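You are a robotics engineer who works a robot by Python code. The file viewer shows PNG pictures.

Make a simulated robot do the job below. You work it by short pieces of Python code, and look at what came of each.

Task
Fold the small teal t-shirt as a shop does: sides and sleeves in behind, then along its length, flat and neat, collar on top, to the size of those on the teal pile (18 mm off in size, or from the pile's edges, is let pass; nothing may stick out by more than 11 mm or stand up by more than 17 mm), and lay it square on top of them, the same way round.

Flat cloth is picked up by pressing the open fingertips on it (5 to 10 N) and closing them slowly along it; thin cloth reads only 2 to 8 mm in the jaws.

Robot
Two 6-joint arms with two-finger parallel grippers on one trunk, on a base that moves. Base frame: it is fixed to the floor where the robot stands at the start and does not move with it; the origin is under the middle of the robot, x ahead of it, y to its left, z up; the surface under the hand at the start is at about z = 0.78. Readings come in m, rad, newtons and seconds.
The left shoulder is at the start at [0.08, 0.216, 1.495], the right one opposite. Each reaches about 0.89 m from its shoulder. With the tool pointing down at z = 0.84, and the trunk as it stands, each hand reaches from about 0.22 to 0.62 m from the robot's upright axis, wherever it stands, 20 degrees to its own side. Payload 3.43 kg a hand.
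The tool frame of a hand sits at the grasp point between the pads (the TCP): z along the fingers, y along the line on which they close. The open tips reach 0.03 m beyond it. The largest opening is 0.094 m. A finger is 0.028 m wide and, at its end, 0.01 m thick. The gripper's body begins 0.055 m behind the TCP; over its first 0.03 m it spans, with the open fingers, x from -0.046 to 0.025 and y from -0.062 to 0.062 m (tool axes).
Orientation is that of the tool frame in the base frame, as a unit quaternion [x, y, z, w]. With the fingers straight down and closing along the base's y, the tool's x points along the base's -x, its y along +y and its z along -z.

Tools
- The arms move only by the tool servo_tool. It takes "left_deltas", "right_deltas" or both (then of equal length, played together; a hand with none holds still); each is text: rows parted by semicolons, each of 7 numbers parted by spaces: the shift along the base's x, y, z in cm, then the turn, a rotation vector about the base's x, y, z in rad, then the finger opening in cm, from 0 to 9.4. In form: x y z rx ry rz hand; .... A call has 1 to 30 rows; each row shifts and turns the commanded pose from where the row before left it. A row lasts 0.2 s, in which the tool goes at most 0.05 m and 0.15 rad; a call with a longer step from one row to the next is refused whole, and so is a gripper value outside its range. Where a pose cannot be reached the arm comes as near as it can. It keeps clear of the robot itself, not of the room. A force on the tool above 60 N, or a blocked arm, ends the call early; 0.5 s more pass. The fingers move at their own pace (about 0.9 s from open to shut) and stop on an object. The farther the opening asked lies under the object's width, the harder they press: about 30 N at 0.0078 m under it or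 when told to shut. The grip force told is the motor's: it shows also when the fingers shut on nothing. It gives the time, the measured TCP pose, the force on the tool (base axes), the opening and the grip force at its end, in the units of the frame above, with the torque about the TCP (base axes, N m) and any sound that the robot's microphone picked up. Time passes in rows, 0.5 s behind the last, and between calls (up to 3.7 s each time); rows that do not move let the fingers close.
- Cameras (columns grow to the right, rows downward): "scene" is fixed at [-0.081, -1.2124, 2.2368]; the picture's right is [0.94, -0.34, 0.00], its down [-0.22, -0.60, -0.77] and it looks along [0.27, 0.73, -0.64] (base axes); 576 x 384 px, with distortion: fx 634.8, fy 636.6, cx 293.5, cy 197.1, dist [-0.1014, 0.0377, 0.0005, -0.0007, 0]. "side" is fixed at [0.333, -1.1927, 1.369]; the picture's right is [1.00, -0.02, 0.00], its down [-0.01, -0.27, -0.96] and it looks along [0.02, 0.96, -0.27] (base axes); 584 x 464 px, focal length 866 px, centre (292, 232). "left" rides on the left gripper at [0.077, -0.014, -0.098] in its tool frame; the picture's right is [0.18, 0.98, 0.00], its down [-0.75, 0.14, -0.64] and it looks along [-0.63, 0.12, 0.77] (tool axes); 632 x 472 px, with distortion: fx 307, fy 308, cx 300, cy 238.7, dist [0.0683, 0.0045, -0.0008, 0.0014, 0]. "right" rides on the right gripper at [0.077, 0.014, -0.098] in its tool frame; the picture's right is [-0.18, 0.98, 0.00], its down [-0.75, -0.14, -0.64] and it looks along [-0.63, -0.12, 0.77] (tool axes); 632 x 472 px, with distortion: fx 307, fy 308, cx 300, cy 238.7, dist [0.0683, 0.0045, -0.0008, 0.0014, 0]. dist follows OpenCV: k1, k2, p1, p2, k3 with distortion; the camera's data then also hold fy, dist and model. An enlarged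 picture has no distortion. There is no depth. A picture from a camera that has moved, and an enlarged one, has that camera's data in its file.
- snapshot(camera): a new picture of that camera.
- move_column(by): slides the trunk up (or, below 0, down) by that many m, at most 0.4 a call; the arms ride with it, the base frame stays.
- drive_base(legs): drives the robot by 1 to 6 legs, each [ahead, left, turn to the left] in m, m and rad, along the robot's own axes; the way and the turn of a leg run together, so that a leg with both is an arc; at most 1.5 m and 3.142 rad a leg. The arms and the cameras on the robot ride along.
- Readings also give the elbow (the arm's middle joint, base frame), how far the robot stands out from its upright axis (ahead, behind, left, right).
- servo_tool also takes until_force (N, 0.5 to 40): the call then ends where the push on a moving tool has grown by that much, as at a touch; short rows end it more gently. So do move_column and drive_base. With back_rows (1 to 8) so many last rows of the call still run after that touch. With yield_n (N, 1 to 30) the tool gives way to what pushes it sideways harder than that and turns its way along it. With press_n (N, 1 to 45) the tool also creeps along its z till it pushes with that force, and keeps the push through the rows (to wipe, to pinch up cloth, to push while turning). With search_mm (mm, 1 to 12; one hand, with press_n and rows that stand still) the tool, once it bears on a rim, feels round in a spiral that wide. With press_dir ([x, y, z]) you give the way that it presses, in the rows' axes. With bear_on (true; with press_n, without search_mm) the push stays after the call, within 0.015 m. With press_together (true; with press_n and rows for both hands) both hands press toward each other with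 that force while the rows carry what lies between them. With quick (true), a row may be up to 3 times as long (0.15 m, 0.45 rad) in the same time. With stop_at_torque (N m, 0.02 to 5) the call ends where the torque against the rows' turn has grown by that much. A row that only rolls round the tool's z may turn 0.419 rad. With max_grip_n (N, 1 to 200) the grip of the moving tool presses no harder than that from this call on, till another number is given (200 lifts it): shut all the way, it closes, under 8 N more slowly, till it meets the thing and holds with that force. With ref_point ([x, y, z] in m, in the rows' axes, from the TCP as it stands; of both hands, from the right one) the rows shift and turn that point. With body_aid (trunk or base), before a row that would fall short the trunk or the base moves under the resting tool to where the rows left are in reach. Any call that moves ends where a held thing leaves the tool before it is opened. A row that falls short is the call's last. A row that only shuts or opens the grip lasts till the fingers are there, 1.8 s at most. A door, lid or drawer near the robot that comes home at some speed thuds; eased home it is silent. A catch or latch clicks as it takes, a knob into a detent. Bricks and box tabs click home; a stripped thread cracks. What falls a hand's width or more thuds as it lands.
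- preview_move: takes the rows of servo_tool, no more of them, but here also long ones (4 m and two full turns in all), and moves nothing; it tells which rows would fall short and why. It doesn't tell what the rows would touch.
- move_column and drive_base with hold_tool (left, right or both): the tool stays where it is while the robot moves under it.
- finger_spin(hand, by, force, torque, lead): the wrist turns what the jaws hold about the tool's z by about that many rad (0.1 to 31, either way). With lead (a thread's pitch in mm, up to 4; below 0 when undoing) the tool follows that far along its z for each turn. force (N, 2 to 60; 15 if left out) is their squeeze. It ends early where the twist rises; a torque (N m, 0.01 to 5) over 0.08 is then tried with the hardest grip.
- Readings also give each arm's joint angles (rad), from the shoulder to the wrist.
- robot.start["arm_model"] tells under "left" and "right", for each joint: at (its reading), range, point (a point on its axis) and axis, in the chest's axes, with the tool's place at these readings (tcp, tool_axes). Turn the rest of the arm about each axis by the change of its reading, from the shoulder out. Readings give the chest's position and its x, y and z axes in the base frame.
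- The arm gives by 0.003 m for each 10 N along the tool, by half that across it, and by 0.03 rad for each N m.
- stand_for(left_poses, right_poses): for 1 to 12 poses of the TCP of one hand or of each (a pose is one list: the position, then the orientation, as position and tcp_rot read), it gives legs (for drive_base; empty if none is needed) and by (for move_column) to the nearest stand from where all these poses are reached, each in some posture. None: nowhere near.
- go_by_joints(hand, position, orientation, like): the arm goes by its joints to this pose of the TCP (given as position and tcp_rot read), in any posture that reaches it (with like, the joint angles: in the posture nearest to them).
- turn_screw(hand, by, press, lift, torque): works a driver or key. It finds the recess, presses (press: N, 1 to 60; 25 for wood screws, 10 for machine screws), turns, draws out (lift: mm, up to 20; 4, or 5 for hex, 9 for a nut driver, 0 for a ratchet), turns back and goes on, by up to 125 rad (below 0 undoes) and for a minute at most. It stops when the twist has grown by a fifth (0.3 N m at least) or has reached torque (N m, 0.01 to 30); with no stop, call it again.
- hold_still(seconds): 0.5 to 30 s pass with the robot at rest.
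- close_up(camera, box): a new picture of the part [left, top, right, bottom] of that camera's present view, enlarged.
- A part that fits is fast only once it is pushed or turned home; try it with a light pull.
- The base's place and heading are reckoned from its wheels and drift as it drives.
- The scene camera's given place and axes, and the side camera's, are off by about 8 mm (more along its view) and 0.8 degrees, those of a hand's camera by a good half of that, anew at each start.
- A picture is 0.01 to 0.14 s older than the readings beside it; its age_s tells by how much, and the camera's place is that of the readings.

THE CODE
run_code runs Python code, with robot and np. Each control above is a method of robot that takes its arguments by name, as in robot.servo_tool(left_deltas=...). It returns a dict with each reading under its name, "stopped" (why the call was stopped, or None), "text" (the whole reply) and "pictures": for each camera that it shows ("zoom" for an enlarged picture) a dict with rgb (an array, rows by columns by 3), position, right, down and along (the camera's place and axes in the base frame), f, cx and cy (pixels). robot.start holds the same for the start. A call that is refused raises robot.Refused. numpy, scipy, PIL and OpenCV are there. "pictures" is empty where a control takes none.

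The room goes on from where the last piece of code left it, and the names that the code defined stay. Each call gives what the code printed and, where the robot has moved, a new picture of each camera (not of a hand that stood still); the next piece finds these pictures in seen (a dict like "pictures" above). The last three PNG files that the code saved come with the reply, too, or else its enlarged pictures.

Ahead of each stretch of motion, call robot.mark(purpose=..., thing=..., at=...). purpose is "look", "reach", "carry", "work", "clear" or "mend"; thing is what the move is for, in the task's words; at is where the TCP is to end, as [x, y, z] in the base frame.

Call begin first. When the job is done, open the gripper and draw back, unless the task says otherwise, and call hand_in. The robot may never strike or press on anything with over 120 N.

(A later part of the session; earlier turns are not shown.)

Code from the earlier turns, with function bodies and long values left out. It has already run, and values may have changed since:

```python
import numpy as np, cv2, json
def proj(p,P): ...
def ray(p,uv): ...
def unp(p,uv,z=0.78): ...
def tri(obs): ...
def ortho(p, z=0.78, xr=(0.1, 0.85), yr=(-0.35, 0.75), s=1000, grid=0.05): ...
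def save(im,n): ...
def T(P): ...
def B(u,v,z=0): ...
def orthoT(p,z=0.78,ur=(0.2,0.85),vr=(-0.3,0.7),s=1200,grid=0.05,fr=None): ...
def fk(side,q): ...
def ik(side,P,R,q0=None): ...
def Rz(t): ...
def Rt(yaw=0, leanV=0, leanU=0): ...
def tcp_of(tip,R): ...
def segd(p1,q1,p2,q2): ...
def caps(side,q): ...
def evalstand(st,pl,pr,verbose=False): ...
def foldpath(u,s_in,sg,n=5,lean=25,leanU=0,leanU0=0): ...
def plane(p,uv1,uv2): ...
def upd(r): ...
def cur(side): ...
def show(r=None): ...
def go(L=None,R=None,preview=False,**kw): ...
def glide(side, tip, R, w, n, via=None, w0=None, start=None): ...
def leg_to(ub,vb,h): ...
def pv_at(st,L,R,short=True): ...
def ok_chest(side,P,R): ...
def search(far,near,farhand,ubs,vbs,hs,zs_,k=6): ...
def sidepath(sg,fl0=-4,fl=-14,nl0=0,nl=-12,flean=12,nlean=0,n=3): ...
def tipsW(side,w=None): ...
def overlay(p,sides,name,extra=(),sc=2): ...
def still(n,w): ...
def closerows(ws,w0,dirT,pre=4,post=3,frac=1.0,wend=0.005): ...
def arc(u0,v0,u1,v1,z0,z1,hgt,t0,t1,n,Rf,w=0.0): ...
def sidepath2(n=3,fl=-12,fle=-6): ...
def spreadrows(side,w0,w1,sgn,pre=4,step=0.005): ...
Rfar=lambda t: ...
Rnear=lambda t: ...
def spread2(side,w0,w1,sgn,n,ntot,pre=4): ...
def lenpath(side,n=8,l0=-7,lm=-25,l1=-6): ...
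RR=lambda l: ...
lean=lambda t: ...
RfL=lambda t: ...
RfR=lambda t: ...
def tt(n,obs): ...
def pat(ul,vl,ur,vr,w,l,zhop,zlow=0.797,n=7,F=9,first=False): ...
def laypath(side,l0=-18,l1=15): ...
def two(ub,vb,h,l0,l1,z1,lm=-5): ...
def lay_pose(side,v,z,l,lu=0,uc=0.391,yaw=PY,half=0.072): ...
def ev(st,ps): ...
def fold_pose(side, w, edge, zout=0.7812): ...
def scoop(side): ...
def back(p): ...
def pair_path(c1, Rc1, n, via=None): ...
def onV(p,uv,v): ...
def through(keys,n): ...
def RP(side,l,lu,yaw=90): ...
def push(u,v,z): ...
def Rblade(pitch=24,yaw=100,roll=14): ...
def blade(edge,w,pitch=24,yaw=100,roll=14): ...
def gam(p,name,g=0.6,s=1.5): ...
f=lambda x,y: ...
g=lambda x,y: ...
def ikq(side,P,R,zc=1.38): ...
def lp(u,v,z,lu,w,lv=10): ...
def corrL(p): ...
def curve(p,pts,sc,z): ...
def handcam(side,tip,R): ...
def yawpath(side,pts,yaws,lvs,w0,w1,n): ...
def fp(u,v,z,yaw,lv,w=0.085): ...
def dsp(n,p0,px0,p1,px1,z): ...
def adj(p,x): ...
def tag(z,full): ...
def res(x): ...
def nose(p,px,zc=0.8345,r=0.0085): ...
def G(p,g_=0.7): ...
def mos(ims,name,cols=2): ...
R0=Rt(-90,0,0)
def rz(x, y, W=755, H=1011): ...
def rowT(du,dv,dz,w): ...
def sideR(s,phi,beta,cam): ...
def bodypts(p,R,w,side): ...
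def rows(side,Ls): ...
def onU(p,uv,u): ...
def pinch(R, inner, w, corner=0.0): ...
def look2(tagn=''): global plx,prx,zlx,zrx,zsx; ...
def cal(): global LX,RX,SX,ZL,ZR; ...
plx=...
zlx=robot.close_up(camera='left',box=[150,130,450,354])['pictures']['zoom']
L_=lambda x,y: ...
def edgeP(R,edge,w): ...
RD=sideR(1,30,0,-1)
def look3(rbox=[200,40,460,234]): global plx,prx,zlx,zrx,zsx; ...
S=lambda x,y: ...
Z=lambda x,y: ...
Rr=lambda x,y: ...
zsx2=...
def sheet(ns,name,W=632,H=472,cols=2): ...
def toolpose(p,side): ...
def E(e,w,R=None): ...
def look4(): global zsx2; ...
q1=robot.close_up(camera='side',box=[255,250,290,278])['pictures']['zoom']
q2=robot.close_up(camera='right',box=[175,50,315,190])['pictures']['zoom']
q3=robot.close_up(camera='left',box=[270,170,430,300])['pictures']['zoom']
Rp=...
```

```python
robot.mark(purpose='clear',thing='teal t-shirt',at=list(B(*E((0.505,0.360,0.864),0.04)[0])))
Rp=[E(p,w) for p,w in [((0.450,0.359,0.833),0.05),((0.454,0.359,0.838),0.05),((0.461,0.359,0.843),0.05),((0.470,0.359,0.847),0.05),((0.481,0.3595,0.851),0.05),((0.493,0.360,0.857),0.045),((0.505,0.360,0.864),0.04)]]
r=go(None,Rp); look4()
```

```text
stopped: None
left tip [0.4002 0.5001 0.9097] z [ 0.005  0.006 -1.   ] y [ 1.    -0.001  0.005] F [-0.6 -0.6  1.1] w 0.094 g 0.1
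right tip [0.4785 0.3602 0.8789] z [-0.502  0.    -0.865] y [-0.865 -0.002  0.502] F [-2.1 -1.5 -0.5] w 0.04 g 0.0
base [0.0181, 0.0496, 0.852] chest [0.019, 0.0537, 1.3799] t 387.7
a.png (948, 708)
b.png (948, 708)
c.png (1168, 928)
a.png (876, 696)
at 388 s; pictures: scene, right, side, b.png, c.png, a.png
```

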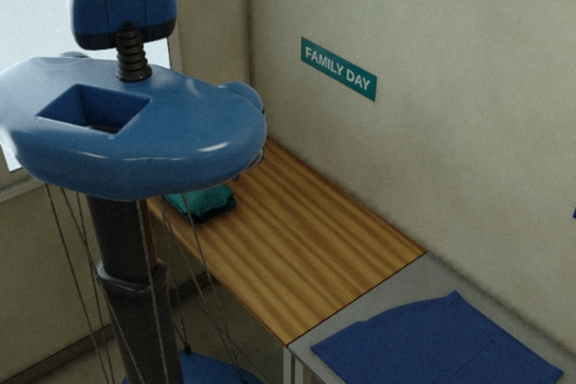

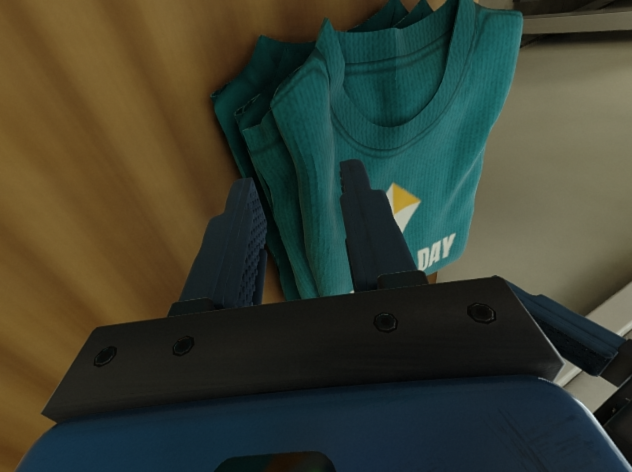

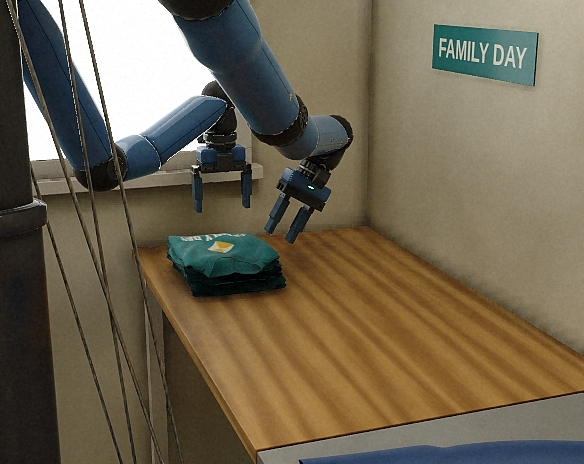

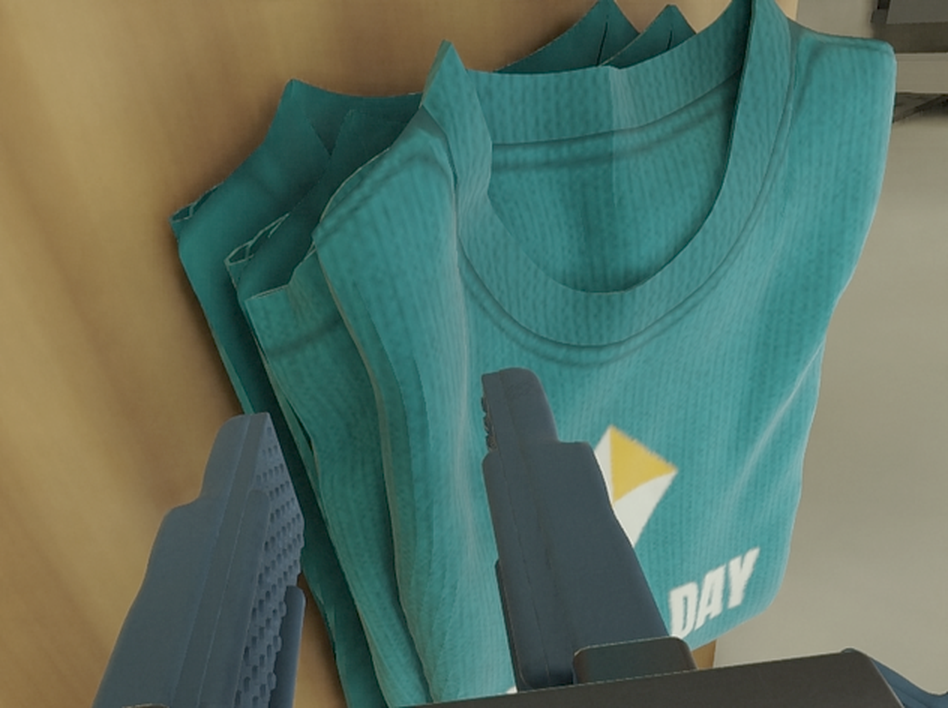

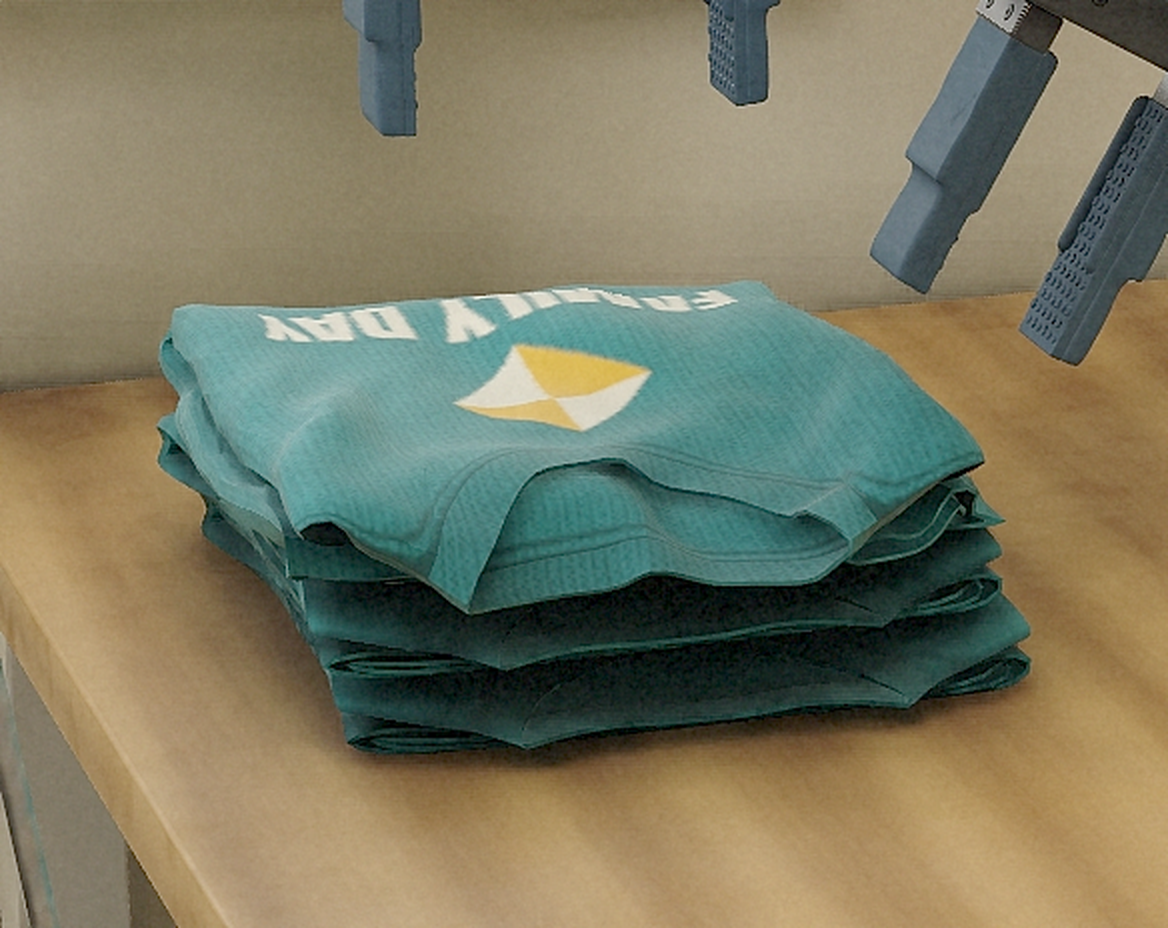

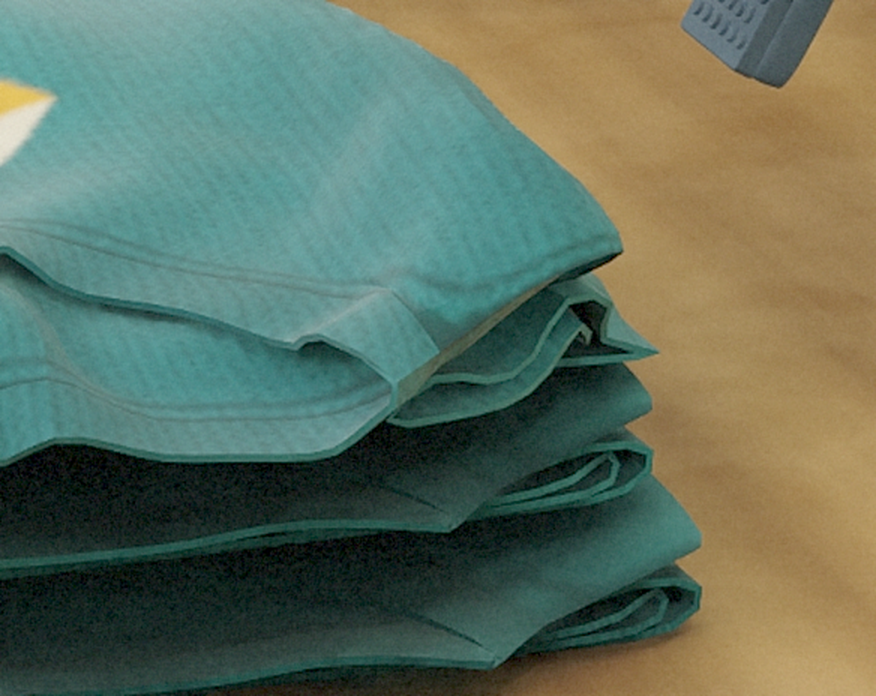

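```python
tt('far shoulder',[S(984,461),Rr(312,235)])
tt('far hem',[S(1005,521),Rr(243,300)])
tt('far tip',[S(849,548),Rr(447,42)])
tt('near sh',[S(300,533),Rr(893,46)])
tt('back neck ridge',[S(650,573),Rr(610,67)])
tt('front band mid',[S(612,460),Rr(600,293)])
tt('flap ruck',[S(968,490),Rr(295,270)])
tt('diamond c',[S(552,397),Rr(620,498)])
print('near tip',T(unp(SX,g(470,613),0.828)))
print('far edge from right (bottom)')
for uv in [(243,300),(262,355),(290,410),(315,470),(335,530),(355,590),(385,660),(405,700)]:
    print(uv,[T(unp(ZR,f(*uv),z)).round(4) for z in (0.826,0.832)])
print('far edge from right (top)')
for uv in [(312,235),(335,300),(365,370),(382,440),(390,520),(400,610),(425,690)]:
    print(uv,[T(unp(ZR,f(*uv),z)).round(4) for z in (0.842,0.848)])
gam(zlx,'a.png',0.6,1.5)
zsx3=robot.close_up(camera='side',box=[158,228,228,284])['pictures']['zoom']; gam(zsx3,'b.png',0.6,1.5)
zsc=robot.close_up(camera='scene',box=[150,165,246,235])['pictures']['zoom']; gam(zsc,'c.png',0.6,1.5)
```

```text
far shoulder [0.4715 0.3227 0.8497] [0.0005 0.0005]
far hem [0.4829 0.3378 0.8264] [0.0007 0.0007]
far tip [0.4253 0.2992 0.8372] [0.0007 0.0007]
near sh [0.2829 0.3311 0.8473] [0.0008 0.0008]
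back neck ridge [0.3741 0.3154 0.831 ] [0.0004 0.0004]
front band mid [0.3823 0.3703 0.8417] [0.0049 0.0049]
flap ruck [0.4714 0.3326 0.8377] [0.0018 0.0018]
diamond c [0.3812 0.441  0.8431] [0.0002 0.0002]
near tip [0.3226 0.3095 0.828 ]
far edge from right (bottom)
(243, 300) [array([0.4834, 0.3375, 0.826 ]), array([0.4851, 0.3355, 0.832 ])]
(262, 355) [array([0.483 , 0.3517, 0.826 ]), array([0.4848, 0.3492, 0.832 ])]
(290, 410) [array([0.4803, 0.3684, 0.826 ]), array([0.4821, 0.3653, 0.832 ])]
(315, 470) [array([0.4784, 0.3884, 0.826 ]), array([0.4803, 0.3846, 0.832 ])]
(335, 530) [array([0.4778, 0.4104, 0.826 ]), array([0.4797, 0.4058, 0.832 ])]
(355, 590) [array([0.4772, 0.4354, 0.826 ]), array([0.4791, 0.43  , 0.832 ])]
(385, 660) [array([0.4739, 0.4714, 0.826 ]), array([0.4759, 0.4647, 0.832 ])]
(405, 700) [array([0.4706, 0.4961, 0.826 ]), array([0.4727, 0.4886, 0.832 ])]
far edge from right (top)
(312, 235) [array([0.4689, 0.3246, 0.842 ]), array([0.4714, 0.3229, 0.848 ])]
(335, 300) [array([0.4672, 0.3396, 0.842 ]), array([0.4697, 0.3373, 0.848 ])]
(365, 370) [array([0.4638, 0.3586, 0.842 ]), array([0.4664, 0.3555, 0.848 ])]
(382, 440) [array([0.4635, 0.3788, 0.842 ]), array([0.4661, 0.375 , 0.848 ])]
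(390, 520) [array([0.4665, 0.4039, 0.842 ]), array([0.469 , 0.3991, 0.848 ])]
(400, 610) [array([0.4701, 0.4372, 0.842 ]), array([0.4725, 0.4312, 0.848 ])]
(425, 690) [array([0.4683, 0.477 , 0.842 ]), array([0.4708, 0.4695, 0.848 ])]
a.png (948, 708)
b.png (876, 696)
c.png (864, 576)
at 388 s; pictures: a.png, b.png, c.png
```

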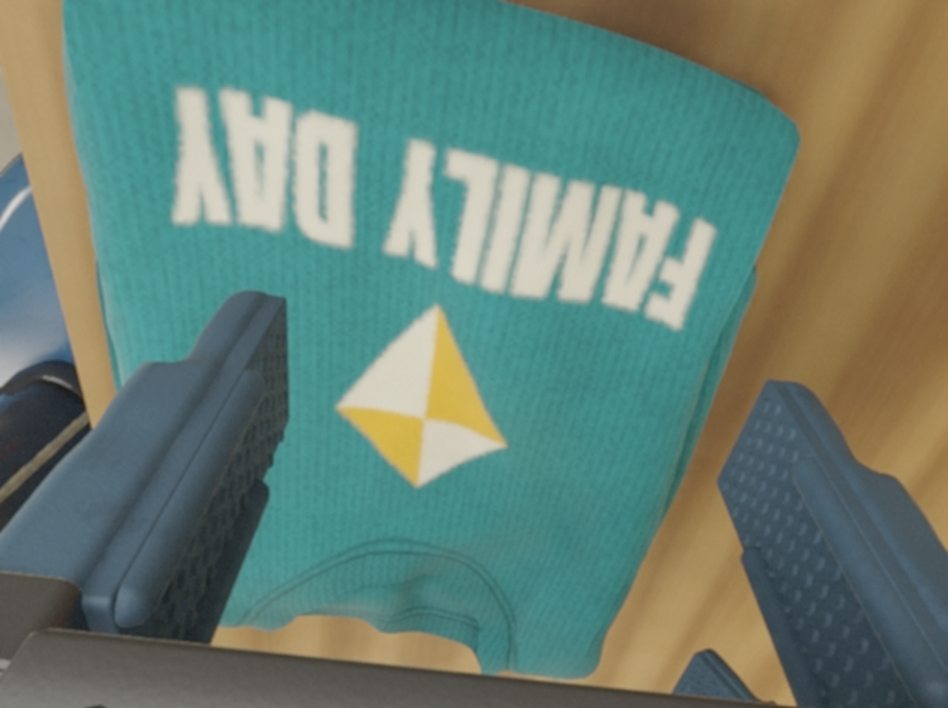

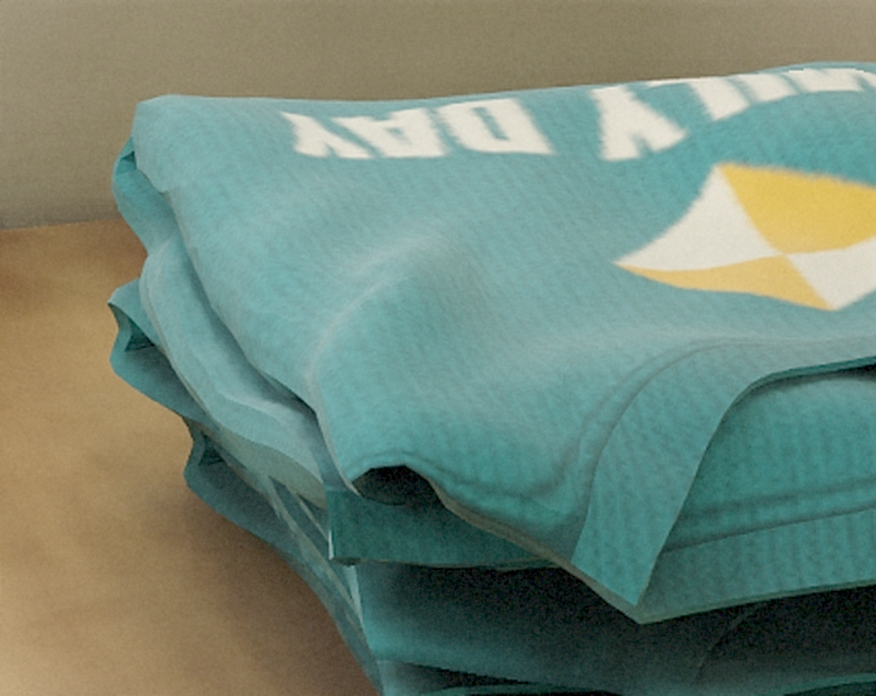

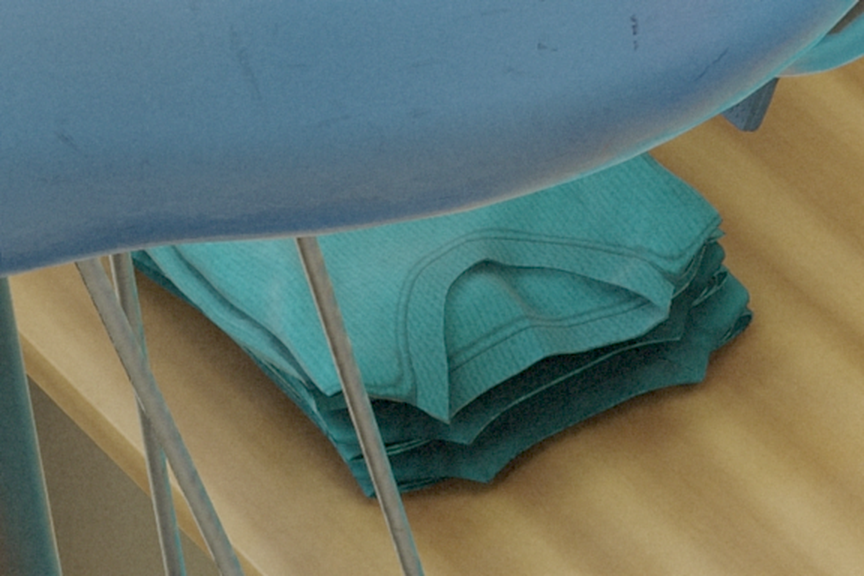

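```python
w_=0.028
eA=(0.4735,0.326,0.8345)
robot.mark(purpose='mend',thing='teal t-shirt',at=list(B(*E(eA,w_)[0])))
Rp=[E(p,w) for p,w in [((0.503,0.354,0.865),0.037),((0.498,0.342,0.864),0.033),((0.492,0.331,0.858),0.030),((0.487,0.326,0.850),w_),((0.483,0.326,0.842),w_),((0.4795,0.326,0.8365),w_),((0.476,0.326,0.835),w_),(eA,w_)]]
Lp=glide('left',(0.438,0.514,0.868),R0,0.016,8,w0=0.094)
r=go(Lp,Rp,preview=True)
if 'short' not in r['text']:
    r=go(Lp,Rp); look4()
```

```text
every row is in reach
stopped: None
left tip [0.4387 0.5139 0.8686] z [-0.004 -0.001 -1.   ] y [ 1.    -0.001 -0.004] F [-0.4 -0.3  0. ] w 0.0388 g 0.1
right tip [0.4525 0.3263 0.8466] z [-0.501  0.001 -0.866] y [-0.866 -0.002  0.501] F [ 0.1 -0.3 -0.2] w 0.028 g 0.1
base [0.0181, 0.0496, 0.852] chest [0.0191, 0.0538, 1.3799] t 389.7
a.png (948, 708)
b.png (948, 708)
c.png (1168, 928)
a.png (876, 696)
at 390 s; pictures: scene, right, left, side, b.png, c.png, a.png
```

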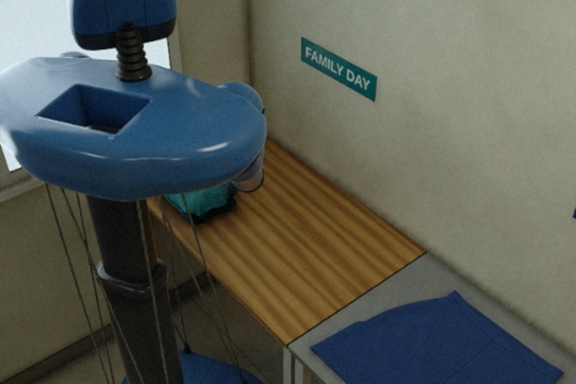

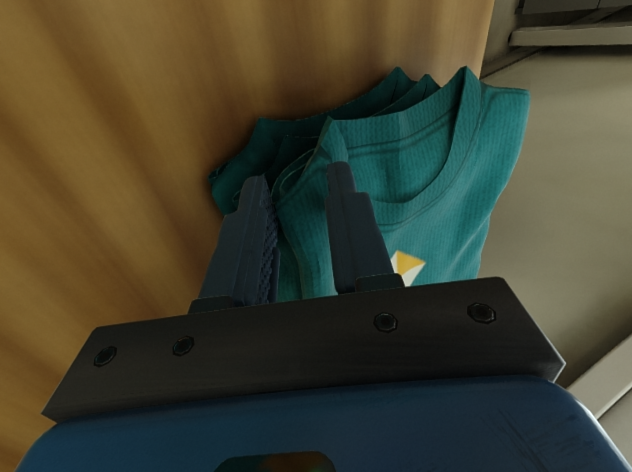

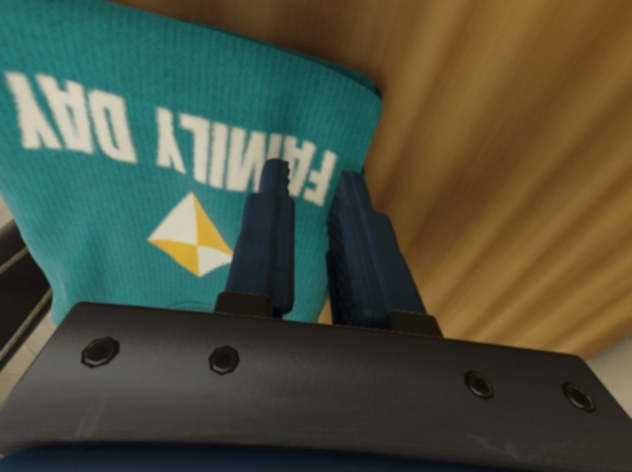

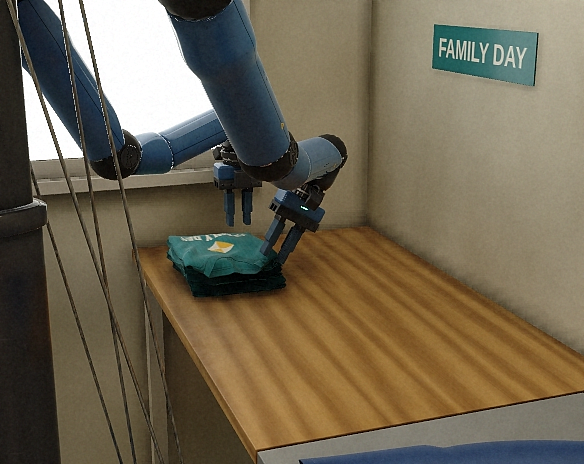

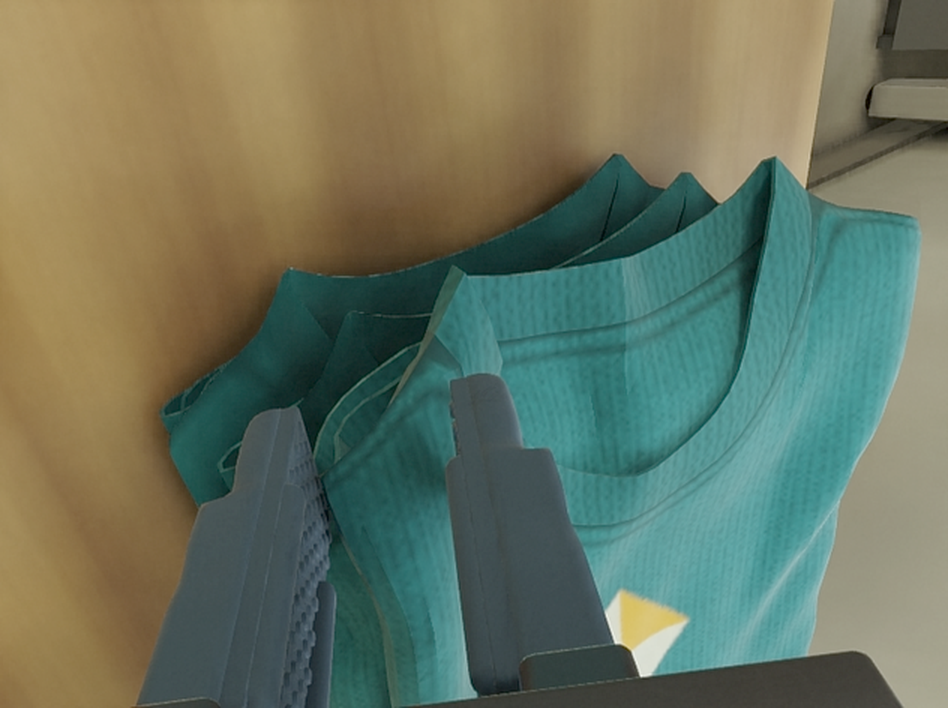

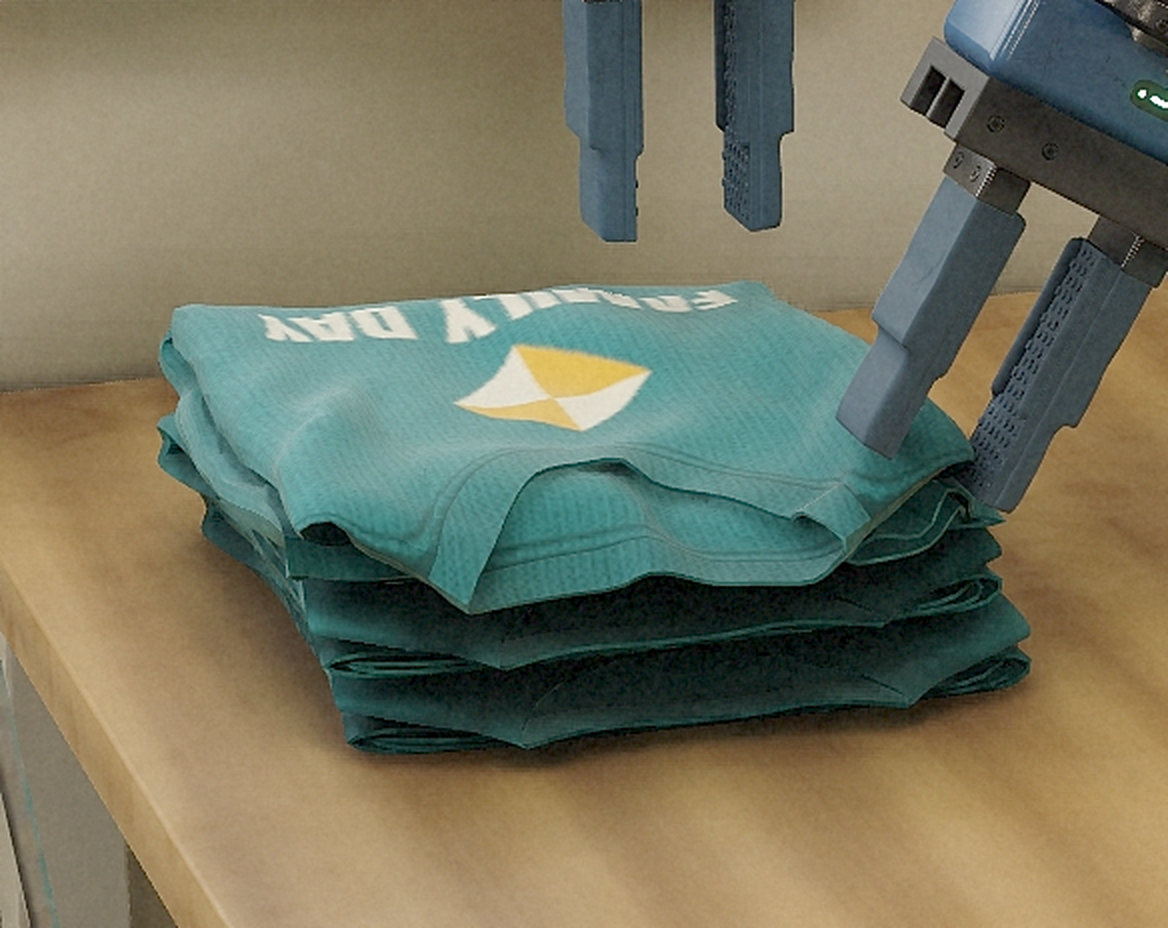

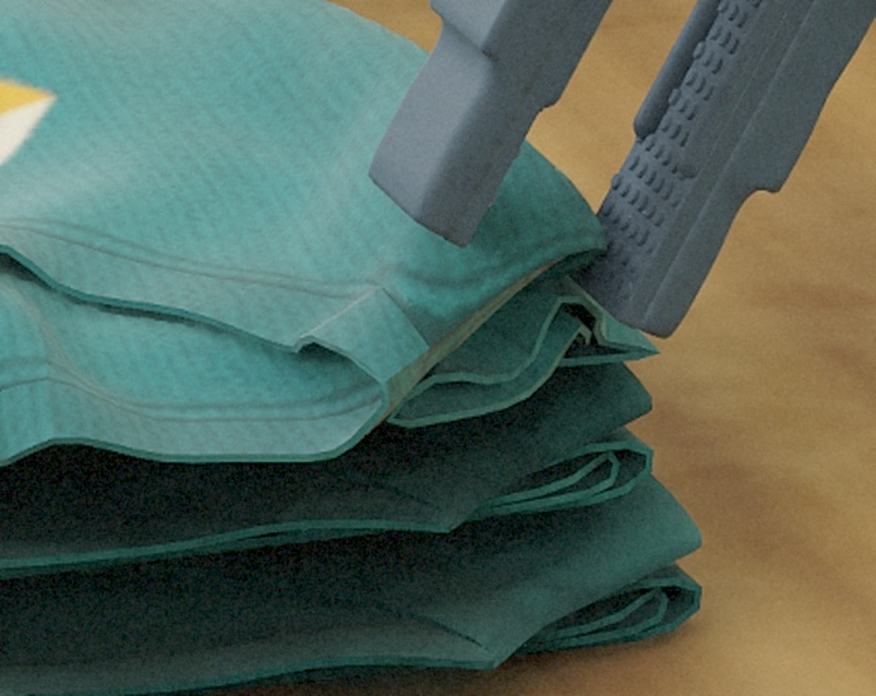

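```python
eB=np.array([0.4745,0.3265,0.8375])
robot.mark(purpose='mend',thing='teal t-shirt',at=list(B(*E(eB,0.003)[0])))
ws=[0.028,0.025,0.020,0.015,0.010,0.006,0.003,0.003,0.003]
wc=[0.024,0.018,0.012,0.006,0.0,0.0,0.0,0.0,0.0]
ks=[0.4,0.8,1,1,1,1,1,1,1]
Rp=[(E(np.array(eA)+(eB-np.array(eA))*k,w)[0],RD,c) for k,w,c in zip(ks,ws,wc)]
Lp=glide('left',(0.438,0.514,0.8358),R0,0.016,9,w0=0.016)
r=go(Lp,Rp,preview=True)
if 'short' not in r['text']:
    r=go(Lp,Rp); look4()
```

```text
every row is in reach
stopped: None
left tip [0.4373 0.5138 0.8356] z [ 0.  0. -1.] y [ 1.    -0.001  0.   ] F [0.7 1.  3.5] w 0.016 g 0.0
right tip [0.464  0.3265 0.843 ] z [-0.499 -0.001 -0.867] y [-0.867  0.001  0.499] F [-0.4 -1.6 -0.7] w 0.0036 g 19.1
base [0.0181, 0.0496, 0.852] chest [0.0191, 0.0537, 1.3799] t 392.8
a.png (948, 708)
b.png (948, 708)
c.png (1168, 928)
a.png (876, 696)
at 393 s; pictures: scene, right, left, side, b.png, c.png, a.png
```

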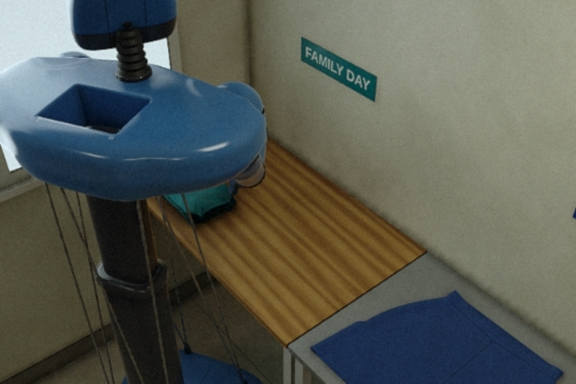

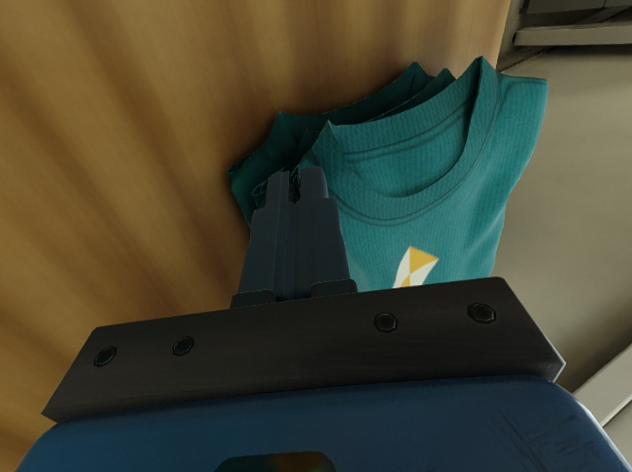

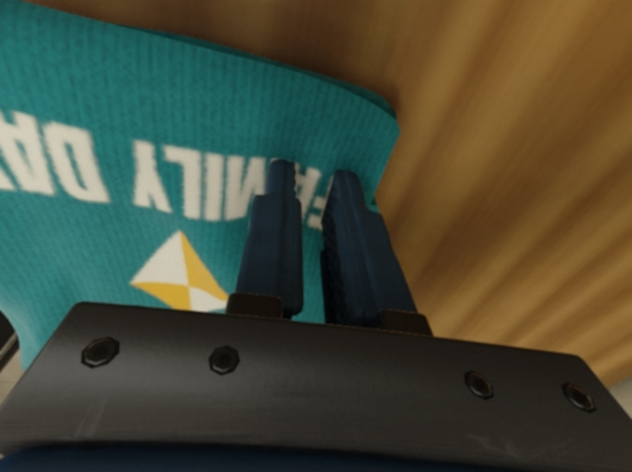

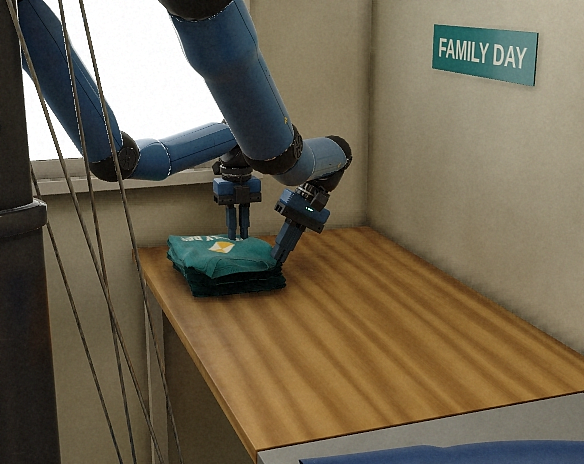

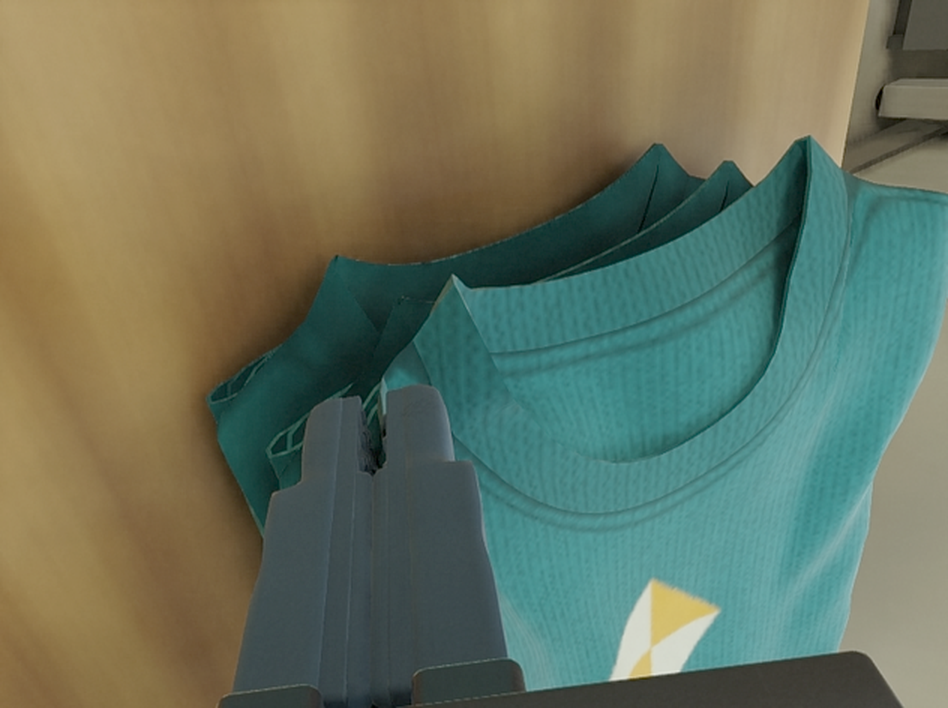

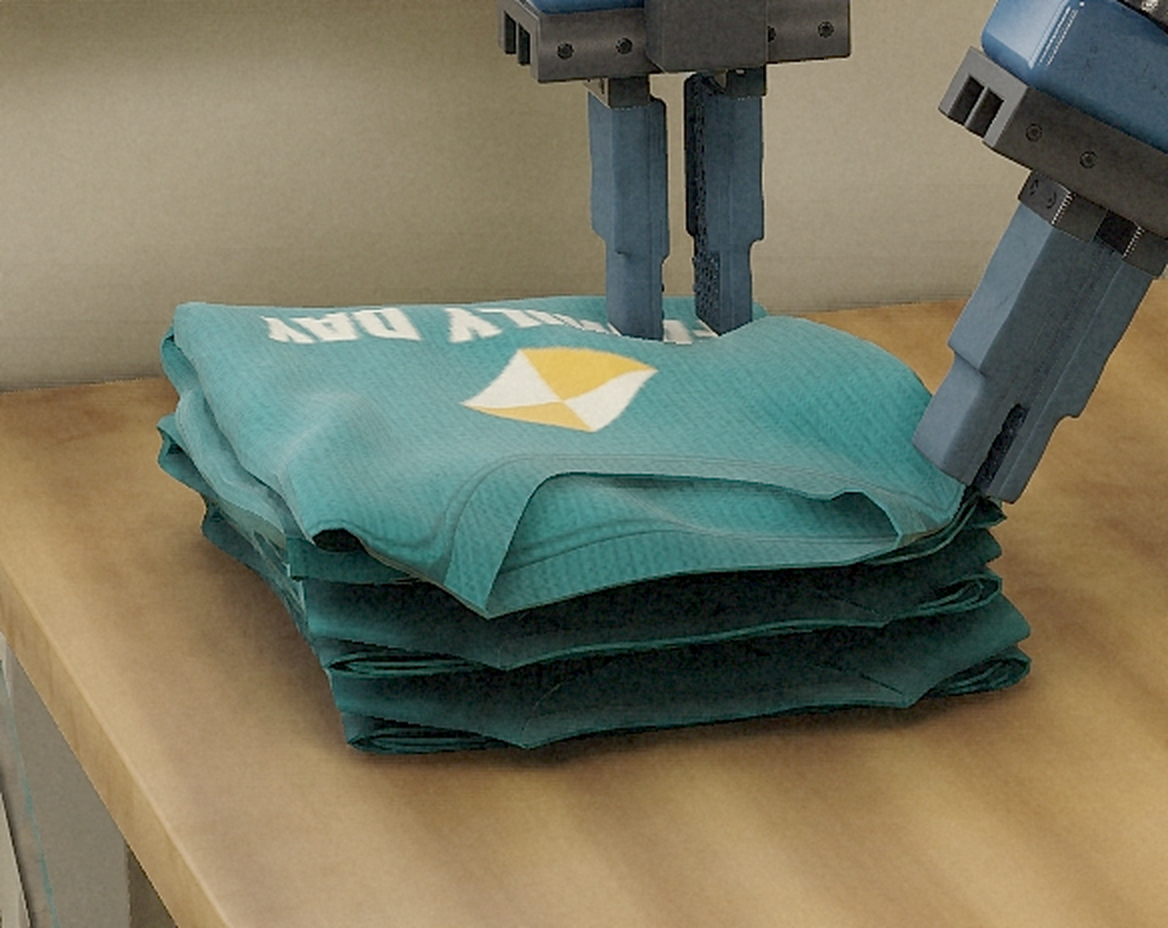

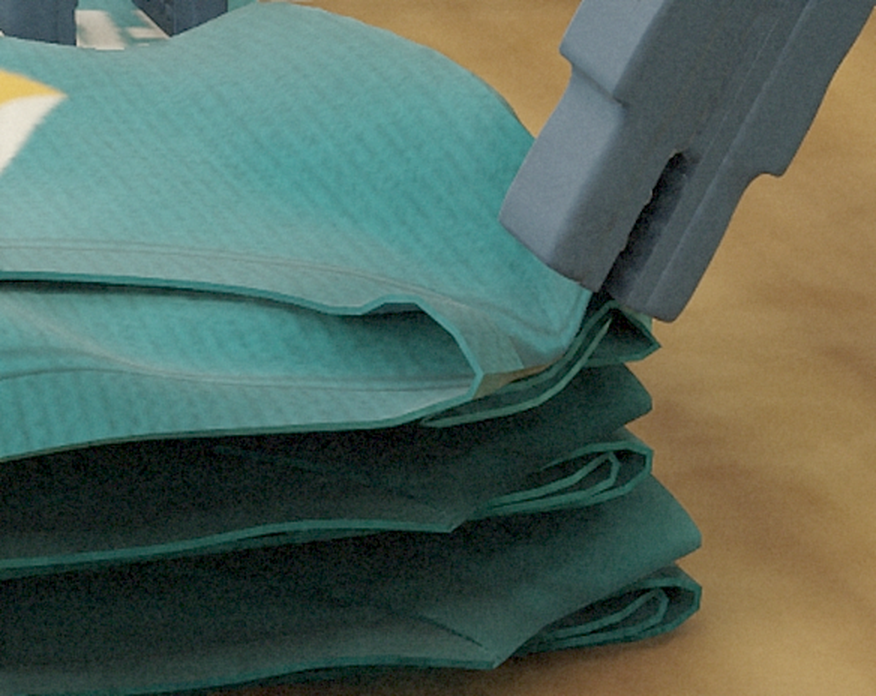

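```python
tt('far tip',[S(899,545),Rr(454,275)])
tt('near tip',[S(488,616),Rr(808,137)])
tt('pile up far tip',[S(885,626),Rr(402,297)])
tt('pile up near tip',[S(503,667),Rr(730,161)])
tt('pile low near tip',[S(527,748),Rr(657,144)])
print('nose from left')
for uv in [(20,5),(100,22),(200,45),(300,72),(360,92),(390,108),(399,128)]:
    print(uv,[T(unp(LX,uv,z)).round(4) for z in (0.82,0.835)])
gam(plx,'a.png',0.6,1.5)
```

```text
far tip [0.4389 0.2987 0.8368] [0.0004 0.0004]
near tip [0.3261 0.3042 0.8285] [0. 0.]
pile up far tip [0.4379 0.3095 0.8106] [0.0001 0.0001]
pile up near tip [0.3317 0.3099 0.811 ] [0.0007 0.0007]
pile low near tip [0.3366 0.3059 0.7891] [0.0005 0.0005]
nose from left
(20, 5) [array([0.3326, 0.556 , 0.82  ]), array([0.3425, 0.5591, 0.835 ])]
(100, 22) [array([0.3566, 0.5571, 0.82  ]), array([0.3638, 0.5602, 0.835 ])]
(200, 45) [array([0.3902, 0.5576, 0.82  ]), array([0.3937, 0.5606, 0.835 ])]
(300, 72) [array([0.4283, 0.556 , 0.82  ]), array([0.4276, 0.5591, 0.835 ])]
(360, 92) [array([0.4538, 0.5531, 0.82  ]), array([0.4503, 0.5566, 0.835 ])]
(390, 108) [array([0.4681, 0.5493, 0.82  ]), array([0.4631, 0.5532, 0.835 ])]
(399, 128) [array([0.4752, 0.542 , 0.82  ]), array([0.4694, 0.5467, 0.835 ])]
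a.png (948, 708)
at 393 s; pictures: a.png
```

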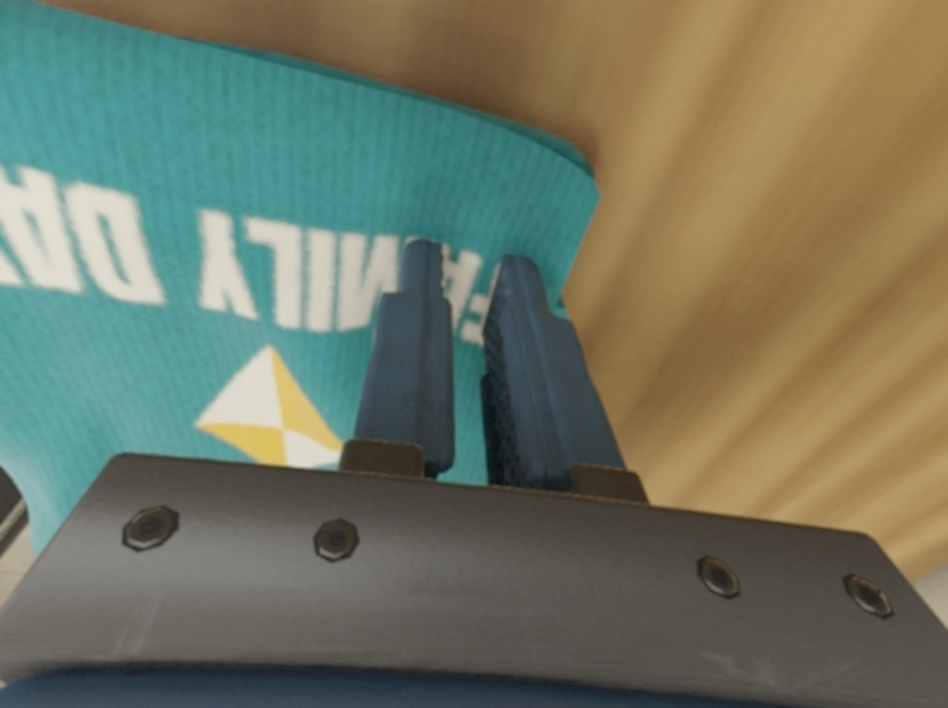

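```python
pR,_=cur('right'); pL,_=cur('left')
pR=E(eB,0.003)[0]; pL=tcp_of((0.438,0.514,0.8358),R0)
dR=np.array([-0.0005,0.009,0.004]); dL=np.array([0.001,0.012,0.0])
robot.mark(purpose='mend',thing='teal t-shirt',at=list(B(*(pR+dR))))
Rp=[];Lp=[]
for k,kz in zip((0.1,0.35,0.6,0.82,1),(0.6,1,1,1,1)):
    Rp.append((pR+dR*np.array([k,k,kz]),RD,0.0)); Lp.append((pL+dL*k,R0,0.016))
r=go(Lp,Rp); look4()
```

```text
stopped: None
left tip [0.4391 0.526  0.8359] z [ 0.001 -0.002 -1.   ] y [ 1.    -0.001  0.001] F [ 0.3 -0.5  0.6] w 0.016 g 0.0
right tip [0.4646 0.3349 0.847 ] z [-0.499 -0.001 -0.867] y [-0.867  0.001  0.499] F [-2.  -0.4  0.8] w 0.0036 g 18.8
base [0.0181, 0.0496, 0.852] chest [0.0191, 0.0535, 1.3799] t 394.0
a.png (948, 708)
b.png (948, 708)
c.png (1168, 928)
a.png (876, 696)
at 394 s; pictures: scene, right, left, side, b.png, c.png, a.png
```

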